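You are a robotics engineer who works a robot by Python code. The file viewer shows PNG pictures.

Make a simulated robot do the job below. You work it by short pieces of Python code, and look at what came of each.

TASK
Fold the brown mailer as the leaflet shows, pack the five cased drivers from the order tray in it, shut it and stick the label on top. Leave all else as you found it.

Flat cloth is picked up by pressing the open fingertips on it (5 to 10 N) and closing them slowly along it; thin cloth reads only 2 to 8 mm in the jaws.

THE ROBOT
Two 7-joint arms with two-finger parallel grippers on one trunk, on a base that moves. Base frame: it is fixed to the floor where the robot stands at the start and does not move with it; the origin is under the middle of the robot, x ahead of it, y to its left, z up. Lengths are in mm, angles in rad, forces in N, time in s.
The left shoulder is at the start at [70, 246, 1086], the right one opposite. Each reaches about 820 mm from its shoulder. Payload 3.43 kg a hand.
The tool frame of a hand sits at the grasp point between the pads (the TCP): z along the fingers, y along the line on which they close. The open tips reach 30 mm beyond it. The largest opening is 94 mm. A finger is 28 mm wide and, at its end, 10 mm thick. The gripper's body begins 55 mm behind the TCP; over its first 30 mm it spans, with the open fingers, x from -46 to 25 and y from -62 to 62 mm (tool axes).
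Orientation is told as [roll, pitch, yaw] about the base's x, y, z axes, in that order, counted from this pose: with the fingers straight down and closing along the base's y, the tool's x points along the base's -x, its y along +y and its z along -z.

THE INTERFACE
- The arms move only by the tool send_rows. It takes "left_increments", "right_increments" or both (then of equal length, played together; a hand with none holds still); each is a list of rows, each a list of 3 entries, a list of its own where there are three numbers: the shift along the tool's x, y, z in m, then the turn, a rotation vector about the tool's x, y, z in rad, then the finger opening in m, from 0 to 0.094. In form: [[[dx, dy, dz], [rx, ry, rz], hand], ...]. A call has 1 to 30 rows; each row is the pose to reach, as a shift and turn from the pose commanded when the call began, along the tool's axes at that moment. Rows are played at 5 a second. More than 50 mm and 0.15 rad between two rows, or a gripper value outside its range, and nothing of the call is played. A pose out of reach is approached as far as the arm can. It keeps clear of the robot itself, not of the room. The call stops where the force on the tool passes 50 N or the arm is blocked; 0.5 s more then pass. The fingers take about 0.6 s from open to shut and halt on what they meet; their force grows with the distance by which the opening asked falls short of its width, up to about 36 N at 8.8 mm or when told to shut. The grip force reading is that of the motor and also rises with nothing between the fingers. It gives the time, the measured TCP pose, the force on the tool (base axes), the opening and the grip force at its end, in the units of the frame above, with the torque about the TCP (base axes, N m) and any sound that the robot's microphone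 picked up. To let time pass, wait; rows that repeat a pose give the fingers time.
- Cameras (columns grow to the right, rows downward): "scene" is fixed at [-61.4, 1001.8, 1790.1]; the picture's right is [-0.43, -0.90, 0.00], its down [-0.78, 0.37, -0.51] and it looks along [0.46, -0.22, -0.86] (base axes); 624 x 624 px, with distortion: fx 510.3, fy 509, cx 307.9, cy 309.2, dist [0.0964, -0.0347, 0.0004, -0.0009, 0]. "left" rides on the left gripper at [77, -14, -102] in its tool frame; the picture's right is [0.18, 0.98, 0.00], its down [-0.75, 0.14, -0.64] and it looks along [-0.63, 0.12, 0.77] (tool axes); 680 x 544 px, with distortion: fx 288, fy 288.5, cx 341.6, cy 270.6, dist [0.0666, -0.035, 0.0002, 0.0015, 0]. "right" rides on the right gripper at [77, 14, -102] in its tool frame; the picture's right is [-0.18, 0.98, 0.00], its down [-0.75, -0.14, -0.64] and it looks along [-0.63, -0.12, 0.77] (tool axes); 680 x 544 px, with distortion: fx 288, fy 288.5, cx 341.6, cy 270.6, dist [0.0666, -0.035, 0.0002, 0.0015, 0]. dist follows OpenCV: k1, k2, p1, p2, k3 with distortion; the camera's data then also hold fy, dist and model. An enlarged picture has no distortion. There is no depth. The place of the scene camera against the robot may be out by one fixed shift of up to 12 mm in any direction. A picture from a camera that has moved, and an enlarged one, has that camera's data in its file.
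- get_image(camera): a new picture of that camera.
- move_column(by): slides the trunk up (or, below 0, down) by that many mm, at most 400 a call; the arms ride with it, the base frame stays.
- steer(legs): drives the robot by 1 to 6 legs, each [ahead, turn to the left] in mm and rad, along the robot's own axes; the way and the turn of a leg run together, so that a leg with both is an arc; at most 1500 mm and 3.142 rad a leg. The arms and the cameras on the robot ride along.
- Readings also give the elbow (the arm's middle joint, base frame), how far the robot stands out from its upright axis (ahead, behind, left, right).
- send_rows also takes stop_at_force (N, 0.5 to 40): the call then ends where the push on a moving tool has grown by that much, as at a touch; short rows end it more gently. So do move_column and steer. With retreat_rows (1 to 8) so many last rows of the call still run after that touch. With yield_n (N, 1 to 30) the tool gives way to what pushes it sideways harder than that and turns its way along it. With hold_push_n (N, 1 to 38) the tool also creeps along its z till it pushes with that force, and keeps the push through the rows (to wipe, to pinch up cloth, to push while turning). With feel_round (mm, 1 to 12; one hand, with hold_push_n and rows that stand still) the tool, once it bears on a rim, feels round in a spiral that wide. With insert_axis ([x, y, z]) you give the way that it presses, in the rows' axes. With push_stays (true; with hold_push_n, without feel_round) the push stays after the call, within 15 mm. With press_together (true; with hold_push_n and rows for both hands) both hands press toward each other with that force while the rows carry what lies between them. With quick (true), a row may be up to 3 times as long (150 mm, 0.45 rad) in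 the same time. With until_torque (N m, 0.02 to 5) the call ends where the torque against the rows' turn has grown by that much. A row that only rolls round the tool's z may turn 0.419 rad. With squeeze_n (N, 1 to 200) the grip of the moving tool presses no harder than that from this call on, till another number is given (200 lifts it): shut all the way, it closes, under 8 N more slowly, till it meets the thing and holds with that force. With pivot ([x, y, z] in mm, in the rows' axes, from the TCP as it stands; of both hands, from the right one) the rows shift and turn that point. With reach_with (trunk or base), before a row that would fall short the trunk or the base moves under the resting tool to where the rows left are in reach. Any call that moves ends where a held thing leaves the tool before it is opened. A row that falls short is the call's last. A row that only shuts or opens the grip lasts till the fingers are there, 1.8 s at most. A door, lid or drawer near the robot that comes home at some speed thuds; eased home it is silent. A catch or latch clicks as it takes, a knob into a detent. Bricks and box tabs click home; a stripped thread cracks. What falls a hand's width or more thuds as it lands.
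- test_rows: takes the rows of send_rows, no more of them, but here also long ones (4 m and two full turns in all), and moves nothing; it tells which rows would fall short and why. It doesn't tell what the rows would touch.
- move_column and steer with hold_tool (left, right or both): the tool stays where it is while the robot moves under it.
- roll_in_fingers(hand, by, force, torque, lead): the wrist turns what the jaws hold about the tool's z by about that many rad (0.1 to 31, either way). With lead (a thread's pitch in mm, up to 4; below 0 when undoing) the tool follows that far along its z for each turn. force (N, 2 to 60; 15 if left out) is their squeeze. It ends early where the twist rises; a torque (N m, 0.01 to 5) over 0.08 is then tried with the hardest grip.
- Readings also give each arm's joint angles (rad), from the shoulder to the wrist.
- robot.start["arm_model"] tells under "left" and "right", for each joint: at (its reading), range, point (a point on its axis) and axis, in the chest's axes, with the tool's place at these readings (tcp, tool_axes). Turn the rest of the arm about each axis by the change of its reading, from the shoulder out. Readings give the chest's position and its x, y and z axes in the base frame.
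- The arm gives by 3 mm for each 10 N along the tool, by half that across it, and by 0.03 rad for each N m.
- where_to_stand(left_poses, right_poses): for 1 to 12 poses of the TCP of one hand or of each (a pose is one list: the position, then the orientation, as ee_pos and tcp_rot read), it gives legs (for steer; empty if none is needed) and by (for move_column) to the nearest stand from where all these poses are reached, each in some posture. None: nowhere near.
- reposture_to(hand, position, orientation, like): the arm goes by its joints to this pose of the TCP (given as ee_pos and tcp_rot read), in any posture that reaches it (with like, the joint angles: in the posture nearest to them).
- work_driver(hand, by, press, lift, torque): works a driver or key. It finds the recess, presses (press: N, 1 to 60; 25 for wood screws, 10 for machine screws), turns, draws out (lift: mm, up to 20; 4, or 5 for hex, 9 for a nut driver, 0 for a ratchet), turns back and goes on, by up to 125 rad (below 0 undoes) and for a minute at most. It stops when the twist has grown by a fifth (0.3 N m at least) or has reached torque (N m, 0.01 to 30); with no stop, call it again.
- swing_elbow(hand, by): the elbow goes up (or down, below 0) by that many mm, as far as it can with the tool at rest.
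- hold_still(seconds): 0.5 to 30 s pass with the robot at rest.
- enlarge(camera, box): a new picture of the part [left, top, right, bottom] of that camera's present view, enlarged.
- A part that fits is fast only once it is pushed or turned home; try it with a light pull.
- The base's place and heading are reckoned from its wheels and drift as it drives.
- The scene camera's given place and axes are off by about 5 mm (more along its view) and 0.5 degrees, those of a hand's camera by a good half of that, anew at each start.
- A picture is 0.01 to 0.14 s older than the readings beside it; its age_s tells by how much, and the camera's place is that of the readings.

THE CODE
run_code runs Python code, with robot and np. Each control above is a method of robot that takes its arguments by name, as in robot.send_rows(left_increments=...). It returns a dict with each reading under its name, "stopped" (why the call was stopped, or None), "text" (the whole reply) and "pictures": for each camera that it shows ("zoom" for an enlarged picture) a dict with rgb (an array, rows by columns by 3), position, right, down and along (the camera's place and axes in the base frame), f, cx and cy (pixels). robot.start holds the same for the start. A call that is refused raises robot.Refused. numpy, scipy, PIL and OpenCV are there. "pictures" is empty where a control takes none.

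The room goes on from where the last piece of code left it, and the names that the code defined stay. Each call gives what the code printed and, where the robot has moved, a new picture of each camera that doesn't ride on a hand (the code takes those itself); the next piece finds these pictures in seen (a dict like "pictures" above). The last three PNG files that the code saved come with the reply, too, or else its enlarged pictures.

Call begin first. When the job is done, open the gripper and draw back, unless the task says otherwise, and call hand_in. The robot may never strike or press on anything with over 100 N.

Request:
begin()

```text
The code runs in /workdir/runs/start0.
time: 0.0
left_ee_pos: [287.4, 428.7, 1005.9]
left_tcp_rot: [-0.001, 0.0, 0.0]
left_ft_force: [-0.1, 0.1, 0.2]
left_torque: [0.06, 0.02, 0.0]
left_width: 93.8
left_grasp_force: 0.0
left_joint angles: [2.96, -0.325, -0.848, 2.325, 0.74, -1.154, -0.771]
left_elbow: [140.8, 175.9, 1357.7]
right_ee_pos: [355.3, 47.4, 1006.3]
right_tcp_rot: [0.002, -0.001, 0.002]
right_ft_force: [-0.1, 0.0, -0.1]
right_torque: [0.0, 0.0, -0.03]
right_width: 94.3
right_grasp_force: 0.1
right_joint angles: [2.824, -0.108, 0.852, 1.855, 0.122, -1.178, 1.274]
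right_elbow: [174.1, -194.6, 1349.7]
trunk travel left (down, up): [-666.0, 174.0]
robot x, y, heading: [1.3, 3.9, 0.001]
stands out: [411.0, 272.0, 491.0, 309.0]
chest position: [0.5, 0.1, 1085.2]
chest axes: [[1.0, 0.0, -0.0001], [0.0, 1.0, -0.0001], [0.0001, 0.0001, 1.0]]
at 0 s; pictures: scene
```

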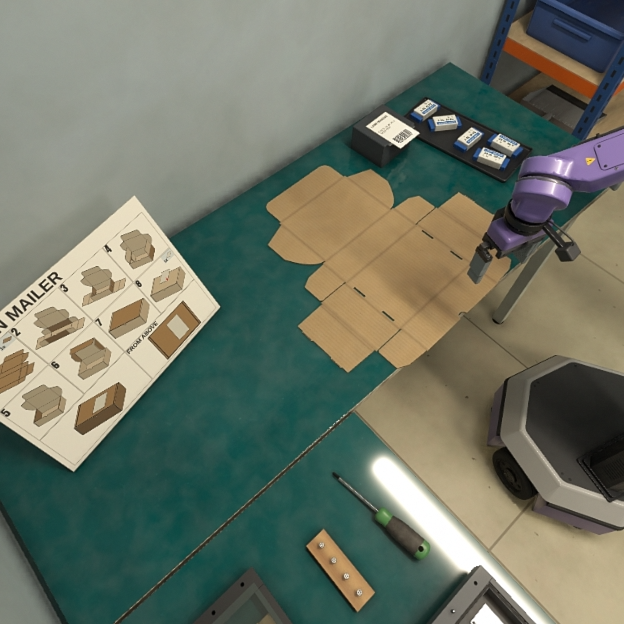

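```python
from PIL import Image
import cv2, json
def save(p,name):
    Image.fromarray(p['rgb']).save(name)
print(robot.start.keys())
print(robot.start['arm_model'])
r=robot.enlarge(camera='scene',box=[0,180,230,480]); save(r['pictures']['zoom'],'a.png'); print(r['pictures']['zoom']['rgb'].shape)
r=robot.get_image(camera='left'); save(r['pictures']['left'],'b.png')
r=robot.get_image(camera='right'); save(r['pictures']['right'],'c.png')
print(r['text'])
print({k:v for k,v in r['pictures']['right'].items() if k!='rgb'})
```

```text
dict_keys(['stopped', 'text', 'time', 'left_ee_pos', 'left_tcp_rot', 'left_ft_force', 'left_torque', 'left_width', 'left_grasp_force', 'left_joint angles', 'left_elbow', 'right_ee_pos', 'right_tcp_rot', 'right_ft_force', 'right_torque', 'right_width', 'right_grasp_force', 'right_joint angles', 'right_elbow', 'trunk travel left (down, up)', 'robot x, y, heading', 'stands out', 'chest position', 'chest axes', 'pictures', 'arm_model'])
{'left': {'at': [2.96008, -0.32498, -0.84806, 2.32478, 0.73967, -1.15419, -0.77056], 'range': [[-1.15192, 2.96706], [-0.40143, 2.56563], [-2.56563, 2.56563], [0.03491, 2.51327], [-2.86234, 2.86234], [-2.86234, 2.86234], [-3.00197, 3.00197]], 'point': [[69.9, 176.9, 0.1], [69.9, 246.1, 0.1], [84.8, 218.4, 81.1], [140.0, 174.7, 273.4], [199.4, 261.1, 236.7], [287.8, 428.7, 110.9], [287.8, 428.7, 55.9]], 'axis': [[0.0, -1.0, -0.0001], [-0.9836, 0.0, 0.1804], [-0.171, 0.3195, -0.932], [-0.6995, 0.6268, 0.3432], [-0.3888, -0.7367, 0.5532], [0.603, -0.6215, 0.5002], [-0.0003, -0.0003, 1.0]], 'slides': [False, False, False, False, False, False, False], 'tcp': [287.9, 428.7, -79.1], 'tool_axes': [[-1.0, 0.0001, -0.0003], [0.0001, 1.0, 0.0003], [0.0003, 0.0003, -1.0]]}, 'right': {'at': [2.82429, -0.10821, 0.85155, 1.85563, 0.1227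, -1.1781, 1.27374], 'range': [[-1.15192, 2.96706], [-0.40143, 2.56563], [-2.56563, 2.56563], [0.03491, 2.51327], [-2.86234, 2.86234], [-2.86234, 2.86234], [-3.00197, 3.00197]], 'point': [[69.9, -177.2, 0.1], [69.9, -246.4, 0.0], [96.8, -237.0, 82.1], [177.5, -193.0, 265.2], [243.7, -110.1, 232.3], [355.0, 46.2, 110.2], [355.0, 46.3, 55.2]], 'axis': [[0.0, -1.0, -0.0001], [0.9501, 0.0, -0.3119], [0.3101, 0.1078, 0.9446], [-0.7369, 0.655, 0.1671], [0.4893, 0.6875, -0.5366], [0.8287, -0.2523, -0.4997], [0.0007, 0.0003, -1.0]], 'slides': [False, False, False, False, False, False, False], 'tcp': [355.1, 46.3, -79.8], 'tool_axes': [[-1.0, -0.0013, -0.0007], [-0.0013, 1.0, 0.0003], [0.0007, 0.0003, -1.0]]}}
(624, 624, 3)
taken
{'position': array([ 277.2,   60.2, 1107.6]), 'right': array([1.828e-01, 9.831e-01, 6.000e-04]), 'down': array([ 0.7537, -0.1405,  0.642 ]), 'along': array([ 0.6313, -0.1169, -0.7667]), 'f': 288.0, 'cx': 341.6, 'cy': 270.6, 'fy': 288.5, 'dist': array([ 0.0666, -0.035 ,  0.0002,  0.0015,  0.    ]), 'model': 'radial', 'age_s': 0.037}
at 0 s; pictures: a.png, b.png, c.png
```

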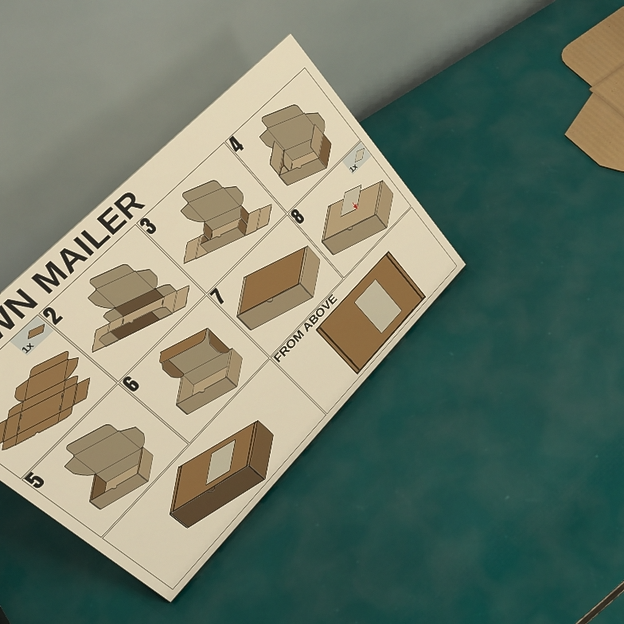

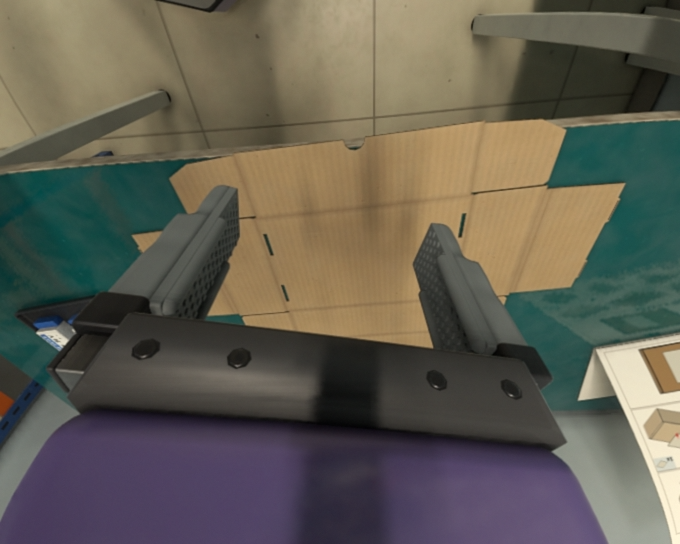

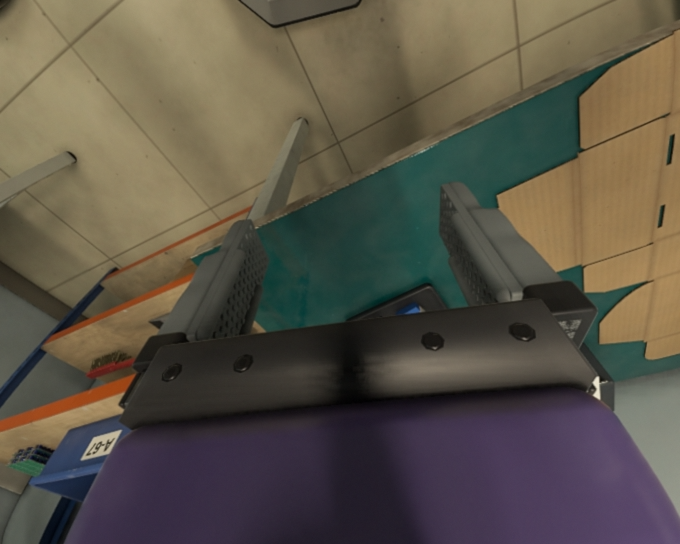

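```python
def zoom(cam,box,name=None):
    r=robot.enlarge(camera=cam,box=box); p=r['pictures']['zoom']
    if name: save(p,name)
    return p
zoom('scene',[0,290,104,394],'a.png')
zoom('scene',[65,210,169,314],'b.png')
zoom('scene',[10,340,130,460],'c.png')
```

```text
at 0 s; pictures: a.png, b.png, c.png
```

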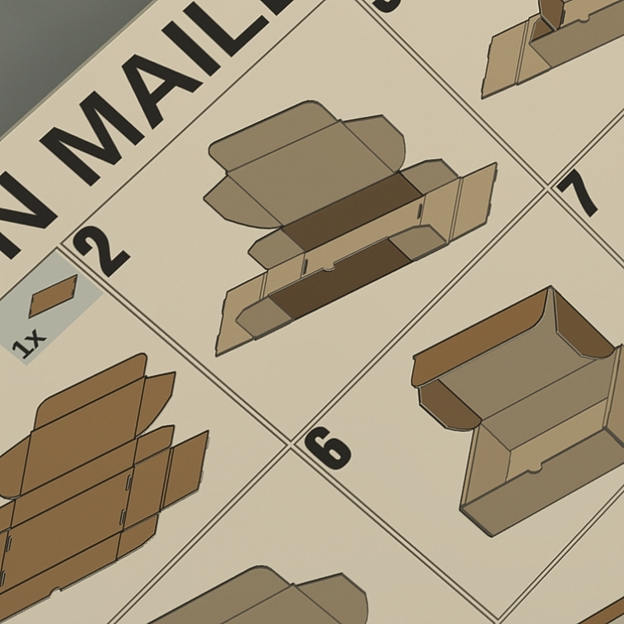

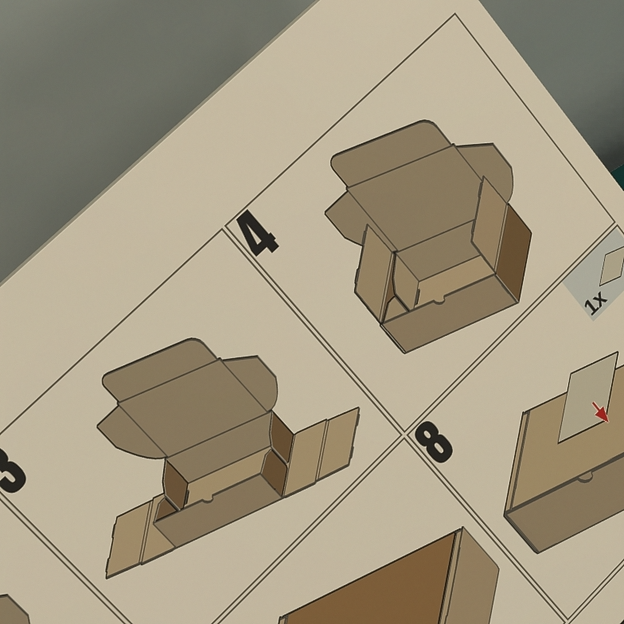

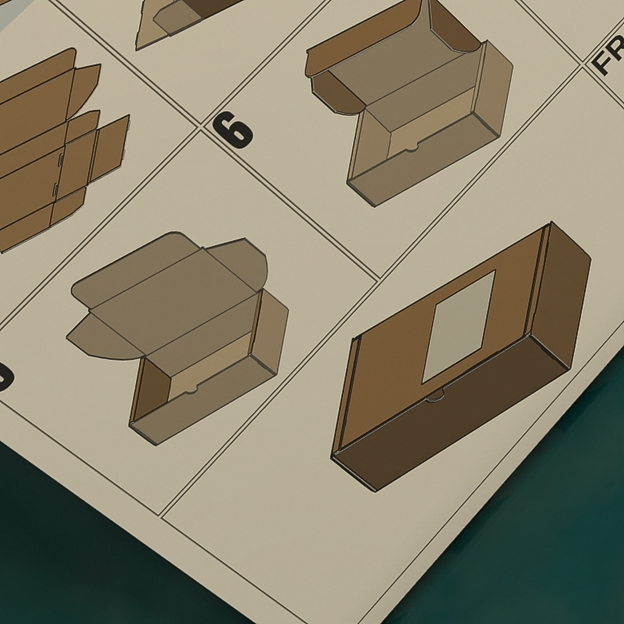

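```python
zoom('scene',[100,240,220,360],'a.png')
zoom('scene',[255,140,515,400],'b.png')
zoom('scene',[345,50,545,250],'c.png')
```

```text
at 0 s; pictures: a.png, b.png, c.png
```

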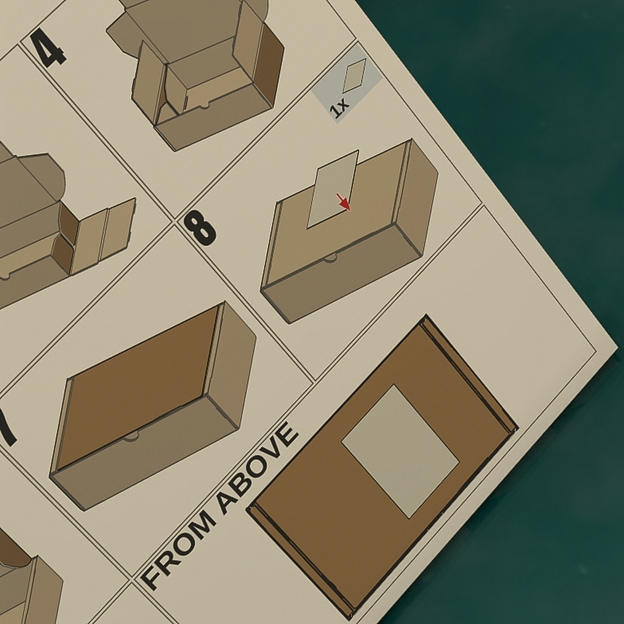

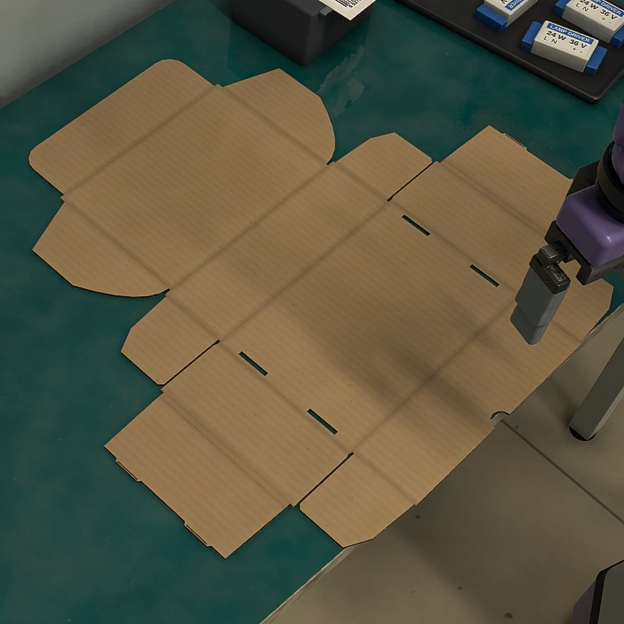

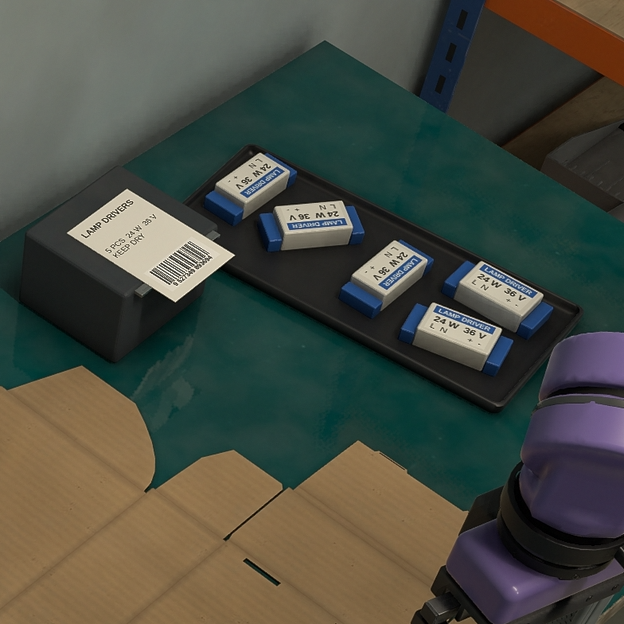

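```python
from scipy.spatial.transform import Rotation as Rot
np.set_printoptions(precision=1,suppress=True,linewidth=150)
R0=np.diag([-1.,1,-1])
def rpy2R(rpy): return Rot.from_euler('xyz',rpy).as_matrix()@R0
def R2rpy(R): return Rot.from_matrix(R@R0).as_euler('xyz')
def K_of(p): return np.array([[p['f'],0,p['cx']],[0,p.get('fy',p['f']),p['cy']],[0,0,1.]])
def D_of(p): 
    d=p.get('dist',None)
    return np.zeros(5) if d is None else np.array(d,float)
def ray(p,uv):
    n=cv2.undistortPointsIter(np.array([[uv]],float),K_of(p),D_of(p),None,None,(cv2.TERM_CRITERIA_COUNT|cv2.TERM_CRITERIA_EPS,50,1e-9))[0,0]
    d=n[0]*np.array(p['right'])+n[1]*np.array(p['down'])+np.array(p['along'])
    return np.array(p['position'],float),d/np.linalg.norm(d)
def onz(p,uv,z):
    o,d=ray(p,uv); return o+d*(z-o[2])/d[2]
def onplane(p,uv,p0,n):
    o,d=ray(p,uv); return o+d*(np.dot(np.array(p0)-o,n))/np.dot(d,n)
def proj(p,X):
    X=np.atleast_2d(np.array(X,float))-np.array(p['position'])
    C=np.stack([X@np.array(p['right']),X@np.array(p['down']),X@np.array(p['along'])],1)
    uv,_=cv2.projectPoints(C,np.zeros(3),np.zeros(3),K_of(p),D_of(p))
    return uv[:,0,:]
def tri(*pu):
    A=np.zeros((3,3));b=np.zeros(3);rs=[]
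    for p,uv in pu:
        o,d=ray(p,uv);M=np.eye(3)-np.outer(d,d);A+=M;b+=M@o;rs.append((o,M))
    X=np.linalg.solve(A,b)
    return X,[round(float(np.linalg.norm(M@(X-o))),1) for o,M in rs]
zs=zoom('scene',[255,140,515,400])
print({k:v for k,v in zs.items() if k!='rgb'})
pl=robot.get_image(camera='left')['pictures']['left']
pr=robot.get_image(camera='right')['pictures']['right']
zl=zoom('left',[120,60,640,400],'a.png')
zr=zoom('right',[440,20,680,380],'b.png')
print({k:v for k,v in zl.items() if k!='rgb'},zl['rgb'].shape)
print(tri((zs,(321,421)),(pl,(462,225))))
print(tri((zs,(484,275)),(pl,(268,244))))
print(tri((zs,(416,225)),(pl,(285,293))))
print(tri((zs,(484,275)),(pr,(671,149))))
print(tri((zs,(416,225)),(pr,(661,216))))
print(tri((pl,(285,293)),(pr,(661,216))))
print(tri((pl,(268,244)),(pr,(671,149))))
```

```text
{'position': array([ -61.4, 1001.8, 1790.1]), 'right': array([-0.4, -0.9,  0. ]), 'down': array([-0.8,  0.4, -0.5]), 'along': array([ 0.5, -0.2, -0.9]), 'f': 1232.1, 'cx': 129.0, 'cy': 405.1, 'age_s': 0.08}
{'position': array([ 210.6,  413.7, 1108.7]), 'right': array([-0.2,  1. ,  0. ]), 'down': array([0.8, 0.1, 0.6]), 'along': array([ 0.6,  0.1, -0.8]), 'f': 385.7, 'cx': 289.9, 'cy': 324.9, 'age_s': 0.022} (545, 680, 3)
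(array([371.9, 595.6, 796. ]), [2.6, 2.6])
(array([455.8, 355.5, 780.9]), [2.1, 2.1])
(array([538.7, 385.3, 786.4]), [0.6, 0.6])
(array([440. , 369.4, 802.2]), [6.2, 6.2])
(array([523.3, 396.6, 801.5]), [6.0, 6.0])
(array([512.5, 387.4, 808.8]), [1.9, 1.9])
(array([431.2, 361.2, 808.5]), [1.3, 1.3])
at 0 s; pictures: a.png, b.png
```

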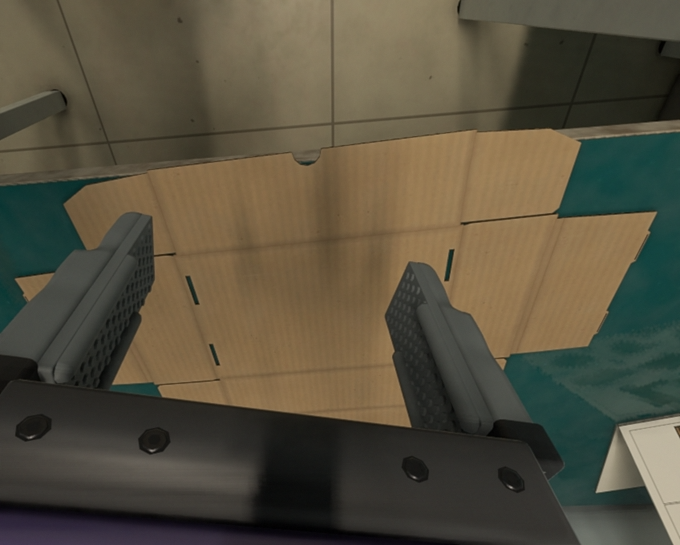

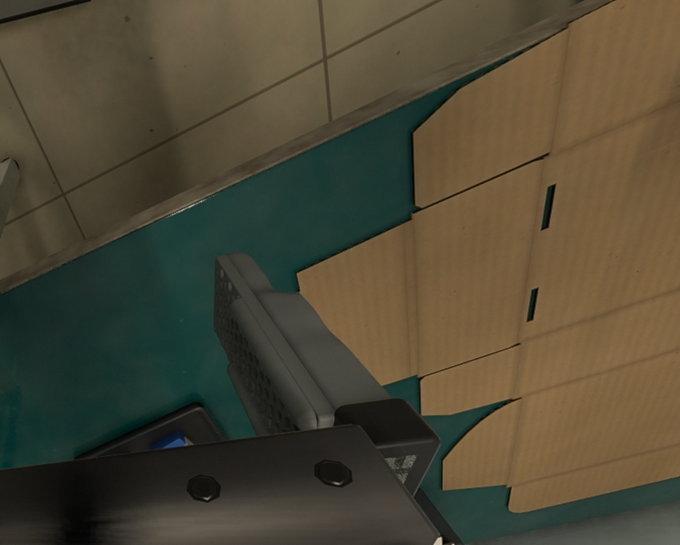

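```python
def ortho(p,x0,x1,y0,y1,z,s=1.0,grid=50,T=None):
    # picture: up = +x, left = +y ; T optional 4x4 from work frame to base
    xs=np.arange(x1,x0,-1/s); ys=np.arange(y1,y0,-1/s)
    X,Y=np.meshgrid(xs,ys,indexing='ij')
    P=np.stack([X.ravel(),Y.ravel(),np.full(X.size,z)],1)
    if T is not None: P=P@T[:3,:3].T+T[:3,3]
    uv=proj(p,P).reshape(X.shape+(2,)).astype(np.float32)
    im=cv2.remap(p['rgb'],uv[...,0],uv[...,1],cv2.INTER_CUBIC)
    im=np.ascontiguousarray(im)
    if grid:
        ov=im.copy()
        for x in np.arange(np.ceil(x0/grid)*grid,x1,grid):
            r=int(round((x1-x)*s)); cv2.line(ov,(0,r),(im.shape[1],r),(255,255,255),1); cv2.putText(im,str(int(x)),(0,r-2),0,0.35,(255,255,0),1);cv2.putText(ov,str(int(x)),(0,r-2),0,0.35,(255,255,0),1)
        for y in np.arange(np.ceil(y0/grid)*grid,y1,grid):
            c=int(round((y1-y)*s)); cv2.line(ov,(c,0),(c,im.shape[0]),(255,255,255),1); cv2.putText(im,str(int(y)),(c+2,10),0,0.35,(255,255,0),1);cv2.putText(ov,str(int(y)),(c+2,10),0,0.35,(255,255,0),1)
        im=cv2.addWeighted(im,0.75,ov,0.25,0)
    return im
def sv(im,name): Image.fromarray(im).save(name)
ps=robot.get_image(camera='scene')['pictures']['scene']
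sv(ortho(ps,-300,1200,-400,1400,802,0.55,100),'a.png')
sv(ortho(zs,230,880,100,850,802,1.3,50),'b.png')
```

```text
at 0 s; pictures: a.png, b.png
```

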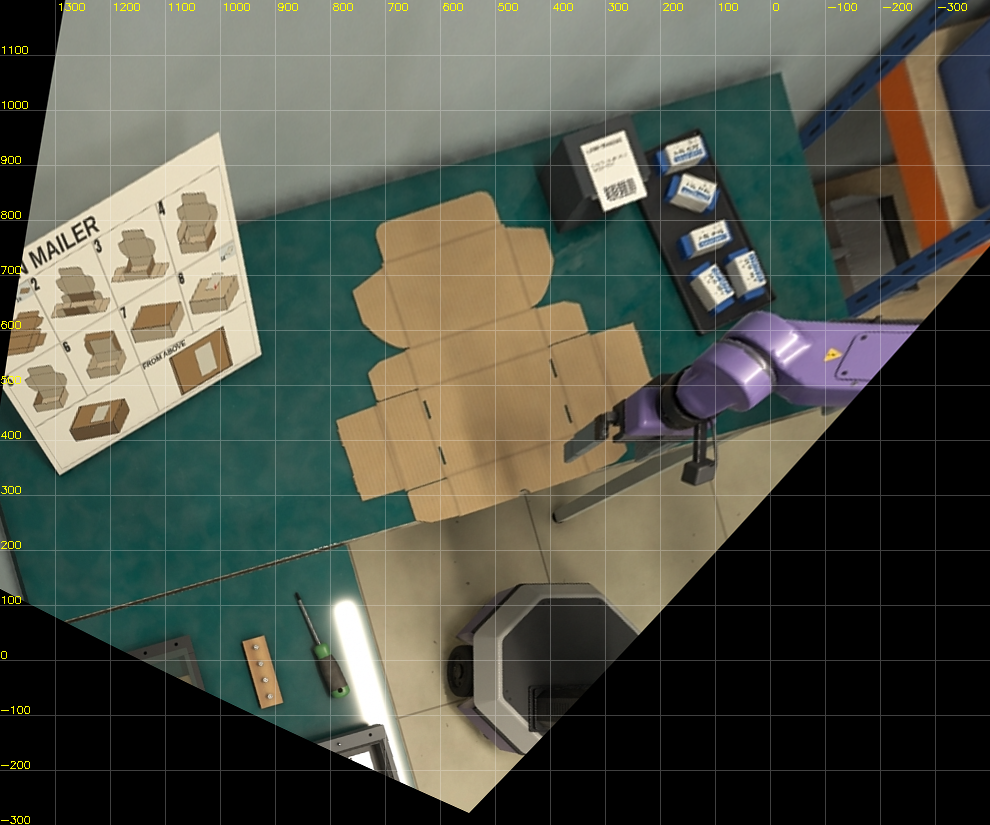

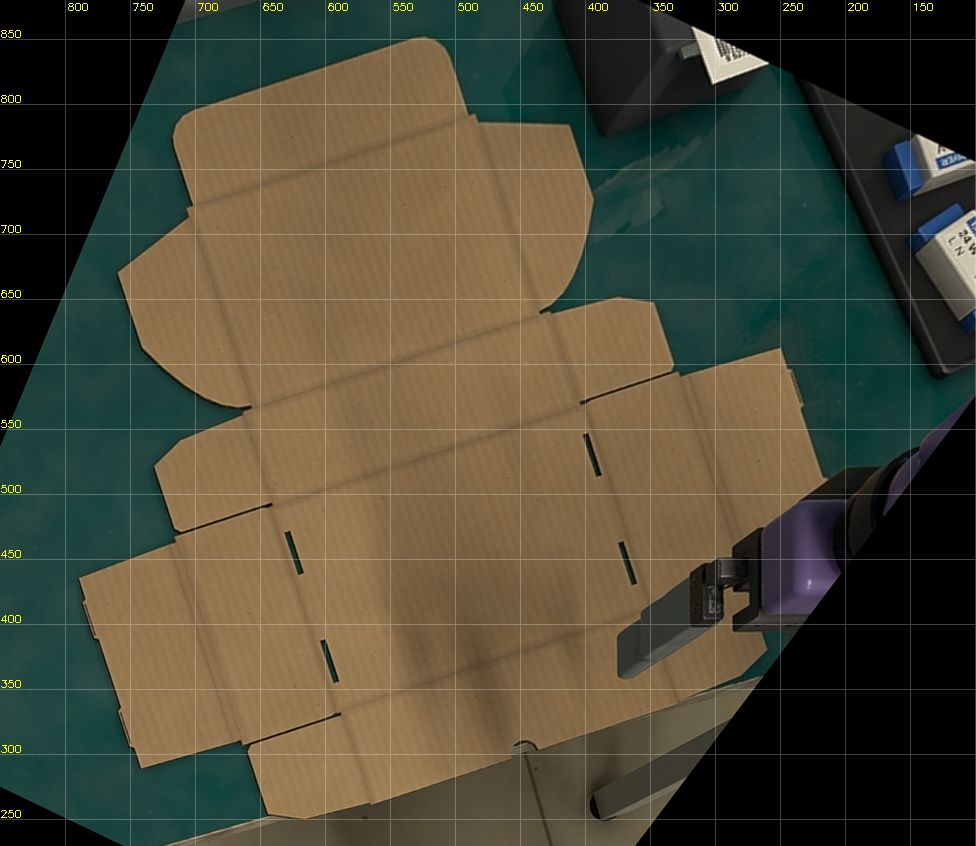

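```python
def Tz(a,x=0,y=0,z=0):
    T=np.eye(4);T[:2,:2]=[[np.cos(a),-np.sin(a)],[np.sin(a),np.cos(a)]];T[:3,3]=[x,y,z];return T
A=np.radians(18);TW=Tz(A)
toW=lambda X:(np.array(X,float)-TW[:3,3])@TW[:3,:3]
for nm,p,uv,z in [('leg',ps,(497,320),0),('legL1',pl,(163,97),0),('legL2',pl,(477,25),0),('legR',pr,(302,122),0),('shelf',pr,(70,158),0),('corner',ps,(354,410),800),('sideedge',ps,(556,622),800),('wheel',ps,(512,473),80),('front',ps,(556,357),250),('front2',ps,(505,378),250),('baseL',ps,(490,440),250)]:
    X=onz(p,uv,z);print(nm,X,toW(X))
sv(ortho(ps,-300,1100,-400,1100,802,0.65,100,TW),'a.png')
zoom('scene',[424,330,624,560],'b.png')
```

```text
leg [ 520.8 -111.     0. ] [ 461.  -266.5    0. ]
legL1 [ 505.4 -127.6    0. ] [ 441.2 -277.5    0. ]
legL2 [149.1 797.5   0. ] [388.2 712.4   0. ]
legR [ 504.3 -121.4    0. ] [ 442.1 -271.3    0. ]
shelf [ 471.5 -998.4    0. ] [  139.9 -1095.2     0. ]
corner [212.6 767.9 800. ] [439.5 664.6 800. ]
sideedge [-232.9  642.6  800. ] [-22.9 683.1 800. ]
wheel [ 12.8 239.1  80. ] [ 86.  223.5  80. ]
front [245.  -41.6 250. ] [ 220.2 -115.3  250. ]
front2 [253.7 150.7 250. ] [287.8  64.9 250. ]
baseL [109.8 313.8 250. ] [201.4 264.5 250. ]
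at 0 s; pictures: a.png, b.png
```

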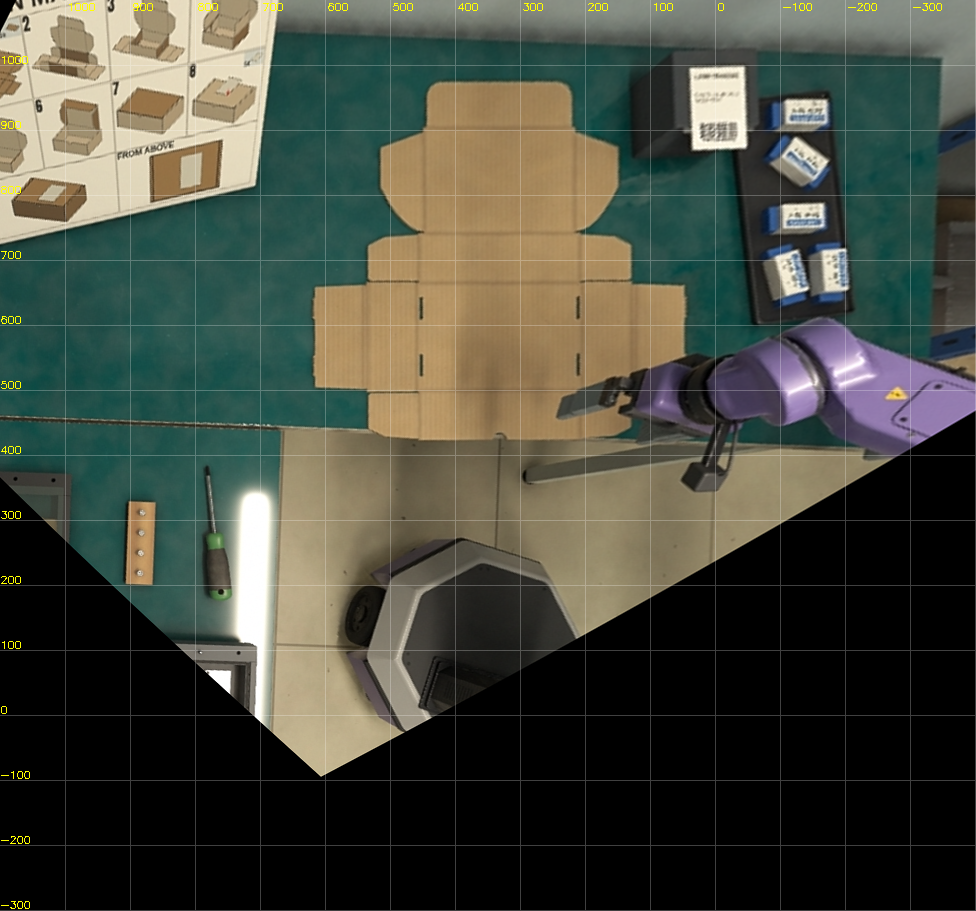

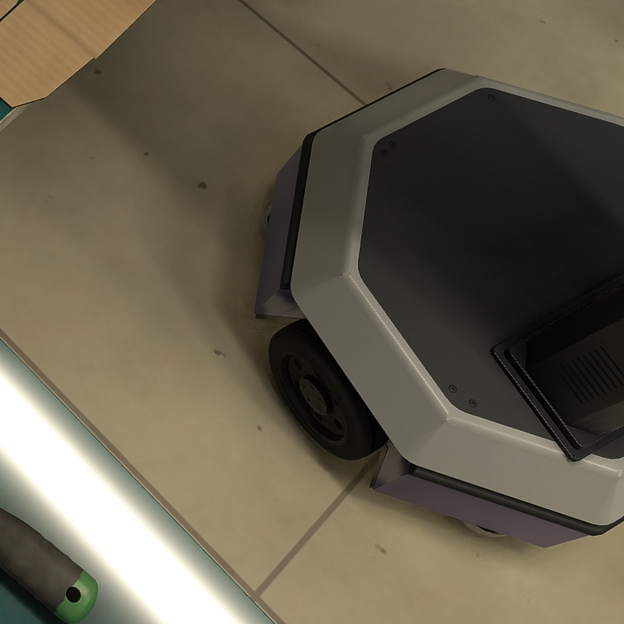

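```python
import time
RW=TW[:3,:3].copy()
def W2B(X): return RW@np.array(X,float)+TW[:3,3]
def B2W(X): return RW.T@(np.array(X,float)-TW[:3,3])
last=dict(robot.start)
cmd={}; grip={'left':0.094,'right':0.094}
def meas(h,r=None):
    r=r or last
    return B2W(r[h+'_ee_pos']), RW.T@rpy2R(r[h+'_tcp_rot'])
def sync(h=None):
    for k in ([h] if h else ['left','right']): cmd[k]=meas(k)
sync()
def upd(r):
    for k,v in r.items():
        if k not in('pictures',): last[k]=v
    return r
def F(h): return RW.T@np.array(last[h+'_ft_force'])
def Tq(h): return RW.T@np.array(last[h+'_torque'])
def show(hs=('left','right')):
    for h in hs:
        p,R=meas(h)
        print(h[0].upper(),'p',p,'rpy',np.degrees(R2rpy(R)),'F',F(h),'w',last[h+'_width'],'g',last[h+'_grasp_force'],'elb',B2W(last[h+'_elbow']))
def Rd(roll=0,pitch=0,yaw=0): return rpy2R(np.radians([roll,pitch,yaw]))
def Rzy(z,y):
    z=np.array(z,float);z/=np.linalg.norm(z);y=np.array(y,float);y-=z*(y@z);y/=np.linalg.norm(y)
    return np.stack([np.cross(y,z),y,z],1)
def Rax(ax,deg):
    ax=np.array(ax,float);return Rot.from_rotvec(ax/np.linalg.norm(ax)*np.radians(deg)).as_matrix()
def norm_wps(h,wps):
    if isinstance(wps,tuple): wps=[wps]
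    out=[];p,R=cmd[h];g=grip[h]
    for w in wps:
        if w[0] is not None: p=np.array(w[0],float)
        if len(w)>1 and w[1] is not None: R=w[1]
        if len(w)>2 and w[2] is not None: g=w[2]/1000
        out.append((p,R,g))
    return out
def dense(ways,step,astep):
    hs=list(ways);n=max(len(ways[h]) for h in hs)
    for h in hs: ways[h]=ways[h]+[ways[h][-1]]*(n-len(ways[h]))
    prev={h:(cmd[h][0],cmd[h][1],grip[h]) for h in hs};out={h:[] for h in hs}
    for i in range(n):
        m=1
        for h in hs:
            p,R,g=ways[h][i];p0,Rp,g0=prev[h]
            m=max(m,int(np.ceil(np.linalg.norm(p-p0)/step-1e-6)),int(np.ceil(Rot.from_matrix(Rp.T@R).magnitude()/astep-1e-6)))
        for h in hs:
            p,R,g=ways[h][i];p0,Rp,g0=prev[h];rv=Rot.from_matrix(Rp.T@R).as_rotvec()
            for k in range(1,m+1):
                t=k/m;out[h].append((p0+(p-p0)*t,Rp@Rot.from_rotvec(rv*t).as_matrix(),g))
            prev[h]=ways[h][i]
    return out
def mkrows(h,poses):
    p0,Rp=cmd[h]
    return [[(Rp.T@(p-p0)/1000).tolist(),Rot.from_matrix(Rp.T@R).as_rotvec().tolist(),float(np.clip(g,0,0.094))] for p,R,g in poses]
def go(L=None,R=None,step=30,astep=0.12,quiet=False,**kw):
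    ways={}
    if L is not None: ways['left']=norm_wps('left',L)
    if R is not None: ways['right']=norm_wps('right',R)
    D=dense(ways,step,astep);hs=list(D);n=len(D[hs[0]])
    for i in range(0,n,30):
        args={h+'_increments':mkrows(h,D[h][i:i+30]) for h in hs}
        r=upd(robot.send_rows(**args,**kw))
        for h in hs:
            p,Rr,g=D[h][i:i+30][-1];grip[h]=g
            if r['stopped'] or 'hold_push_n' in kw or 'yield_n' in kw: sync(h)
            else:
                cmd[h]=(p,Rr);pm,Rm=meas(h)
                e=np.linalg.norm(pm-p);ea=Rot.from_matrix(Rm.T@Rr).magnitude()
                if e>3+0.35*np.linalg.norm(F(h)) or ea>0.05: print('!! off',h,pm-p,round(ea,3),r['text'][:300]); sync(h)
        ex=[k for k in r if 'sound' in k.lower() or 'hear' in k.lower()]
        for k in ex: print('SOUND',r[k])
        if r['stopped']:
            if not quiet: print('STOP',r['stopped'])
            break
    if not quiet: show(hs)
    return r
def test(L=None,R=None):
    a={}
    if L is not None: a['left_increments']=mkrows('left',norm_wps('left',L))
    if R is not None: a['right_increments']=mkrows('right',norm_wps('right',R))
    r=robot.test_rows(**a);print(r['text']);return r
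def pic(cam,name=None):
    p=robot.get_image(camera=cam)['pictures'][cam]
    if name: save(p,name)
    return p
show()
Rb=RW.T@R0
r=go(L=(B2W([360,230,1030]),Rb),R=(B2W([360,-230,1030]),Rb))
print(r['text'])
```

```text
L p [ 405.8  318.9 1005.9] rpy [ -0.1   0.  -18. ] F [-0.1  0.1  0.2] w 93.8 g 0.0 elb [ 188.3  123.8 1357.7]
R p [ 352.6  -64.7 1006.3] rpy [  0.1  -0.1 -17.9] F [-0.1  0.  -0.1] w 94.3 g 0.1 elb [ 105.4 -238.9 1349.7]
!! off left [ -7.4 206.9 -23.1] 0.001 time: 0.8
left_ee_pos: [289.0, 424.5, 1006.9]
left_tcp_rot: [-0.001, 0.0, 0.0]
left_ft_force: [-0.1, 0.4, 0.1]
left_torque: [-0.04, 0.01, -0.02]
left_width: 93.8
left_grasp_force: 0.0
left_joint angles: [2.967, -0.339, -0.834, 2.33, 0.747, -1.162, -0.759]
left_elbow: [138.9, 168.5, 1358.8]
left hand
!! off right [ 73.5 239.3 -21.9] 0.005 time: 0.8
left_ee_pos: [289.0, 424.5, 1006.9]
left_tcp_rot: [-0.001, 0.0, 0.0]
left_ft_force: [-0.1, 0.4, 0.1]
left_torque: [-0.04, 0.01, -0.02]
left_width: 93.8
left_grasp_force: 0.0
left_joint angles: [2.967, -0.339, -0.834, 2.33, 0.747, -1.162, -0.759]
left_elbow: [138.9, 168.5, 1358.8]
left hand
L p [ 406.   314.4 1006.9] rpy [ -0.1   0.  -18. ] F [0.  0.4 0.1] w 93.8 g 0.0 elb [ 184.2  117.3 1358.8]
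R p [ 344.8  -90.7 1008.1] rpy [  0.2  -0.2 -17.9] F [-0.1 -0.1  0. ] w 94.3 g 0.2 elb [ 107.4 -273.8 1352.6]
time: 0.8
left_ee_pos: [289.0, 424.5, 1006.9]
left_tcp_rot: [-0.001, 0.0, 0.0]
left_ft_force: [-0.1, 0.4, 0.1]
left_torque: [-0.04, 0.01, -0.02]
left_width: 93.8
left_grasp_force: 0.0
left_joint angles: [2.967, -0.339, -0.834, 2.33, 0.747, -1.162, -0.759]
left_elbow: [138.9, 168.5, 1358.8]
left hand out of reach, approached as far as the arm can: row 1 (row 1: the arm would meet the robot's body; short by 16.0 mm and 0.0 rad)
right_ee_pos: [356.0, 20.3, 1008.1]
right_tcp_rot: [0.003, -0.003, 0.002]
right_ft_force: [-0.1, -0.1, 0.0]
right_torque: [-0.01, 0.01, -0.02]
right_width: 94.3
right_grasp_force: 0.2
right_joint angles: [2.798, 0.016, 0.86, 1.932, 0.009, -1.189, 1.326]
right_elbow: [186.7, -227.2, 1352.6]
left joints allow a turn about the tool's z of: [2.094, 0.0]
right joints allow a turn about the tool's z of: [1.92, -5.934]
trunk travel left (down, up): [-666.0, 174.0]
robot x, y, heading: [1.3, 3.9, 0.001]
stands out: [411.0, 272.0, 486.0, 314.0]
chest position: [0.5, 0.5, 1084.9]
chest axes: [[1.0, 0.0, -0.0001], [0.0, 1.0, -0.0005], [0.0001, 0.0005, 1.0]]
at 1 s; pictures: scene
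```

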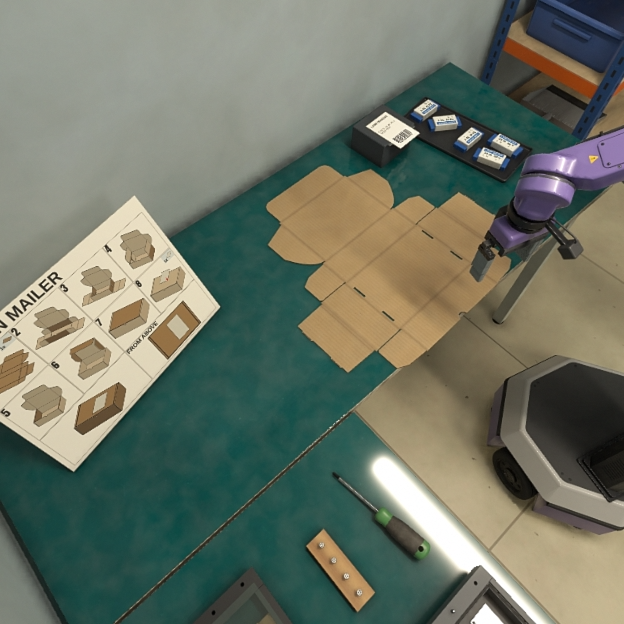

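```python
from scipy.optimize import least_squares
AM=robot.start['arm_model']
def fk(h,q,pts=False):
    m=AM[h];R=np.eye(3);t=np.zeros(3);P=[]
    for i in range(7):
        a=np.array(m['axis'][i]);a=a/np.linalg.norm(a);p=np.array(m['point'][i])
        P.append(R@p+t)
        Ri=Rot.from_rotvec(a*(q[i]-m['at'][i])).as_matrix()
        t=R@(p-Ri@p)+t;R=R@Ri
    tcp=R@np.array(m['tcp'])+t;Rt=R@np.array(m['tool_axes']).T
    return (tcp,Rt,np.array(P)) if pts else (tcp,Rt)
def chest():
    return B2W(last['chest position']), RW.T@np.array(last['chest axes']).T
def ik(h,p,R,q0,wq=0.0,ch=None):
    c,Rc=ch or chest();pc=Rc.T@(np.array(p)-c);Rr=Rc.T@R
    lo,hi=np.array(AM[h]['range']).T
    def f(q):
        t,Rt=fk(h,q)
        return np.r_[(t-pc),300*Rot.from_matrix(Rt.T@Rr).as_rotvec(),wq*(q-q0)]
    s=least_squares(f,np.clip(q0,lo+0.03,hi-0.03),bounds=(lo+0.02,hi-0.02),max_nfev=60)
    return s.x,np.linalg.norm(s.fun[:6])
def sols(h,p,R,n=25,ch=None,pr=True):
    lo,hi=np.array(AM[h]['range']).T;out=[];c,Rc=ch or chest()
    rng=np.random.default_rng(0)
    for i in range(n):
        q,e=ik(h,p,R,lo+(hi-lo)*rng.uniform(.15,.85,7),ch=ch)
        if e<1:
            P=fk(h,q,True)[2];out.append((min(np.min(q-lo),np.min(hi-q)),q,Rc@P[3]+c))
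    out.sort(key=lambda a:-a[0])
    if pr:
        for m,q,e in out[:10]: print(round(m,2),np.round(q,2).tolist(),e)
    return out
for h in ['left','right']:
    print(fk(h,np.zeros(7),True))
ch0=(np.array([0,0,1085.]),np.eye(3))
for h,s in [('left',1),('right',-1)]:
    print(h);sols(h,[400,230*s,1000],R0,ch=ch0)
    print(h);sols(h,[520,100*s,850],R0,ch=ch0)
```

```text
(array([  70.1,  246.1, -813.9]), array([[-1.,  0.,  0.],
       [ 0.,  1., -0.],
       [-0., -0., -1.]]), array([[  69.9,  176.9,    0.1],
       [  69.9,  246.1,    0.1],
       [  69.9,  246.2,  -86.8],
       [  40.3,  246.2, -289.4],
       [  69.9,  246.2, -396.5],
       [  70. ,  246.2, -623.9],
       [  70. ,  246.2, -678.9]]))
(array([  70. , -246.4, -813.9]), array([[-1., -0.,  0.],
       [-0.,  1.,  0.],
       [-0.,  0., -1.]]), array([[  69.9, -177.2,    0.1],
       [  69.9, -246.4,    0.2],
       [  69.9, -246.4,  -86.7],
       [  40.3, -246.4, -289.4],
       [  70. , -246.4, -396.5],
       [  69.9, -246.4, -623.9],
       [  70. , -246.4, -678.9]]))
left
0.35 [1.58, 1.13, 1.89, 2.17, -0.52, -2.33, 1.92] [ 218.1  496.3 1096.3]
0.35 [1.41, 1.1, 2.07, 2.17, -0.47, -2.46, 2.03] [ 224.7  492.3 1074.8]
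0.35 [2.17, 1.13, 1.26, 2.17, -0.58, -1.99, 1.66] [ 197.5  496.4 1161. ]
0.35 [2.5, 1.05, 0.9, 2.17, -0.57, -1.79, 1.51] [ 182.9  485.8 1205.4]
0.35 [2.54, 1.03, 0.86, 2.17, -0.57, -1.77, 1.49] [ 180.9  483.6 1211.5]
0.35 [2.6, 1.0, 0.78, 2.17, -0.56, -1.72, 1.44] [ 176.9  478.8 1223.3]
0.32 [2.64, 0.98, 0.73, 2.17, -0.55, -1.69, 1.42] [ 174.3  475.4 1230.8]
0.25 [2.71, 0.94, 0.66, 2.17, 1.63, 1.63, -2.75] [ 169.8  468.6 1244. ]
0.23 [2.33, 1.1, 1.09, 2.17, 1.34, 1.9, -2.77] [ 191.1  492.8 1180.6]
0.21 [2.19, 1.13, 1.24, 2.17, 1.26, 1.98, -2.79] [ 196.7  496.1 1163.5]
left
0.9 [1.43, 0.56, 1.63, 1.62, -1.09, -1.89, 1.65] [ 328.1  375.5 1049.1]
0.9 [1.57, 0.56, 1.45, 1.62, -1.04, -1.74, 1.59] [ 331.   374.5 1081.8]
0.9 [1.58, 0.56, 1.44, 1.62, -1.04, -1.73, 1.59] [ 331.1  374.4 1083.1]
0.86 [1.9, 0.46, 1.04, 1.62, -0.88, -1.41, 1.42] [ 331.3  352.  1157.1]
0.76 [2.05, 0.36, 0.83, 1.62, -0.74, -1.23, 1.3] [ 327.   327.1 1194.9]
0.71 [2.1, 0.31, 0.75, 1.62, -0.67, -1.16, 1.23] [ 324.1  313.8 1209.5]
0.65 [2.15, 0.25, 0.67, 1.62, -0.59, -1.1, 1.16] [ 320.7  299.1 1222.9]
0.59 [2.2, 0.19, 0.6, 1.62, -0.51, -1.04, 1.09] [ 317.   284.3 1234. ]
0.47 [1.82, 0.5, 1.13, 1.62, 1.36, 1.49, -2.54] [ 332.1  360.3 1139. ]
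0.46 [2.09, 0.32, 0.77, 1.62, 1.81, 1.18, -2.54] [ 324.8  317.  1206.3]
right
0.35 [1.41, 1.1, 2.07, 2.17, -0.47, -2.46, 2.03] [ 225.1 -492.4 1074.8]
0.35 [1.58, 1.13, 1.89, 2.17, -0.52, -2.33, 1.92] [ 218.5 -496.5 1096.4]
0.35 [2.16, 1.13, 1.27, 2.17, -0.58, -2.0, 1.67] [ 198.1 -496.7 1160.4]
0.35 [2.5, 1.05, 0.9, 2.17, -0.57, -1.79, 1.51] [ 183.2 -486.  1205.5]
0.35 [2.54, 1.03, 0.86, 2.17, -0.57, -1.77, 1.49] [ 181.1 -483.7 1211.7]
0.35 [2.6, 1.0, 0.78, 2.17, -0.56, -1.72, 1.44] [ 177.1 -478.9 1223.6]
0.32 [2.64, 0.98, 0.74, 2.17, -0.55, -1.68, 1.42] [ 174.6 -475.4 1231.1]
0.25 [2.7, 0.93, 0.66, 2.17, 1.63, 1.63, -2.75] [ 170.1 -468.5 1244.4]
0.23 [2.33, 1.1, 1.09, 2.17, 1.34, 1.9, -2.77] [ 191.5 -492.9 1181. ]
0.21 [2.19, 1.13, 1.24, 2.17, 1.26, 1.98, -2.79] [ 197.1 -496.1 1163.7]
right
0.9 [1.57, 0.56, 1.45, 1.61, -1.04, -1.74, 1.59] [ 331.2 -374.6 1081.5]
0.9 [1.58, 0.56, 1.44, 1.61, -1.04, -1.73, 1.59] [ 331.3 -374.4 1083.1]
0.9 [1.43, 0.56, 1.63, 1.61, -1.09, -1.89, 1.66] [ 328.3 -375.5 1049.1]
0.86 [1.89, 0.46, 1.04, 1.61, -0.88, -1.41, 1.42] [ 331.4 -352.  1157. ]
0.76 [2.05, 0.36, 0.83, 1.61, -0.74, -1.23, 1.29] [ 327.1 -327.  1195. ]
0.71 [2.1, 0.3, 0.75, 1.61, -0.67, -1.16, 1.23] [ 324.2 -313.8 1209.5]
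0.65 [2.15, 0.25, 0.67, 1.61, -0.59, -1.1, 1.16] [ 320.8 -299.2 1222.8]
0.59 [2.2, 0.19, 0.6, 1.61, -0.51, -1.04, 1.09] [ 317.1 -284.3 1233.9]
0.47 [1.82, 0.49, 1.13, 1.61, 1.36, 1.49, -2.54] [ 332.3 -360.2 1138.9]
0.46 [2.09, 0.32, 0.77, 1.61, 1.8, 1.18, -2.54] [ 325.1 -317.3 1205.8]
at 1 s; pictures: none, as the robot has not moved
```

```python
def repost(h,p,R,like=None):
    a=dict(hand=h,position=W2B(p).tolist(),orientation=R2rpy(RW@R).tolist())
    if like is not None: a['like']=[float(x) for x in like]
    r=upd(robot.reposture_to(**a));sync()
    if r['stopped']: print('STOP',r['stopped'])
    show([h]);print('  q',last[h+'_joint angles']);return r
qn=[2.3,0.9,1.1,2.1,-0.58,-1.85,1.6]
repost('right',B2W([420,-200,1020]),Rb,qn)
repost('left',B2W([420,200,1020]),Rb,qn)
print(last['stands out'],last['chest position'])
```

```text
R p [ 338.3 -319.3 1019.1] rpy [  0.2  -0.2 -18.1] F [-0.3  0.3 -0.5] w 94.3 g 0.0 elb [  57.4 -506.8 1210.7]
  q [2.36, 0.949, 1.077, 2.063, -0.524, -1.847, 1.576]
L p [ 461.5   60.3 1020.8] rpy [  0.1   0.  -18.1] F [ 0.   0.4 -0.7] w 93.8 g 0.0 elb [ 348.   373.6 1208.2]
  q [2.354, 0.948, 1.082, 2.061, -0.524, -1.854, 1.578]
[476.0, 272.0, 540.0, 541.0] [-0.2, 0.2, 1086.2]
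at 7 s; pictures: scene
```

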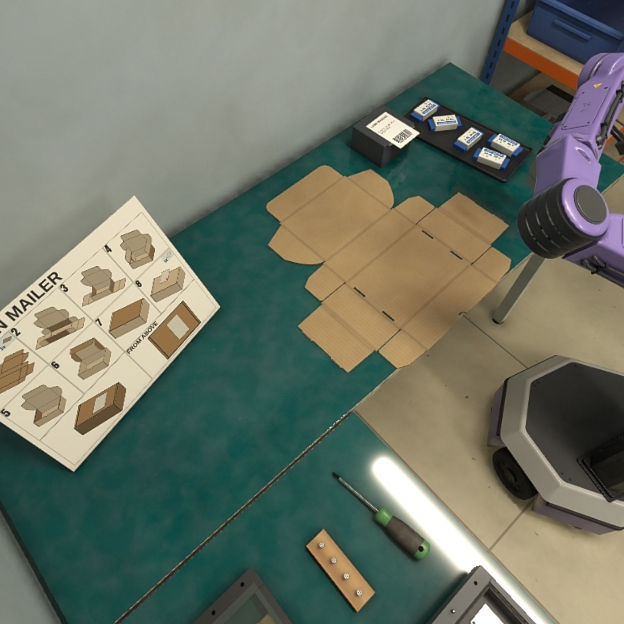

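```python
ref_scene=pic('scene'); ref_blank=zoom('scene',[255,140,515,400]); ref_tray=zoom('scene',[345,50,545,250])
sv(ortho(ref_blank,400,1000,30,640,802,1.7,50,TW),'a.png')
ang=A+np.arctan2(310,50)
r=upd(robot.steer(legs=[[0,ang],[314,0],[0,A-ang]]));sync();print(r['text'])
```

```text
time: 16.6
left_ee_pos: [277.6, 640.2, 1019.1]
left_tcp_rot: [0.001, -0.003, 0.323]
left_ft_force: [-0.2, -0.7, -1.0]
left_torque: [-0.01, 0.03, -0.04]
left_width: 93.8
left_grasp_force: 0.1
left_joint angles: [2.358, 0.946, 1.079, 2.061, -0.524, -1.85, 1.574]
left_elbow: [-4.9, 825.6, 1214.7]
right_ee_pos: [403.7, 259.7, 1021.0]
right_tcp_rot: [0.002, -0.002, 0.326]
right_ft_force: [-0.6, -0.4, -0.4]
right_torque: [0.03, 0.0, -0.03]
right_width: 94.3
right_grasp_force: 0.1
right_joint angles: [2.363, 0.946, 1.072, 2.063, -0.525, -1.841, 1.574]
right_elbow: [299.0, -56.7, 1210.1]
trunk travel left (down, up): [-666.0, 174.0]
robot x, y, heading: [-56.6, 315.8, 0.326]
stands out: [475.0, 272.0, 540.0, 540.0]
chest position: [-57.2, 314.0, 1086.5]
chest axes: [[0.9472, 0.3208, -0.0001], [-0.3208, 0.9472, 0.0], [0.0001, 0.0, 1.0]]
at 17 s; pictures: scene, a.png
```

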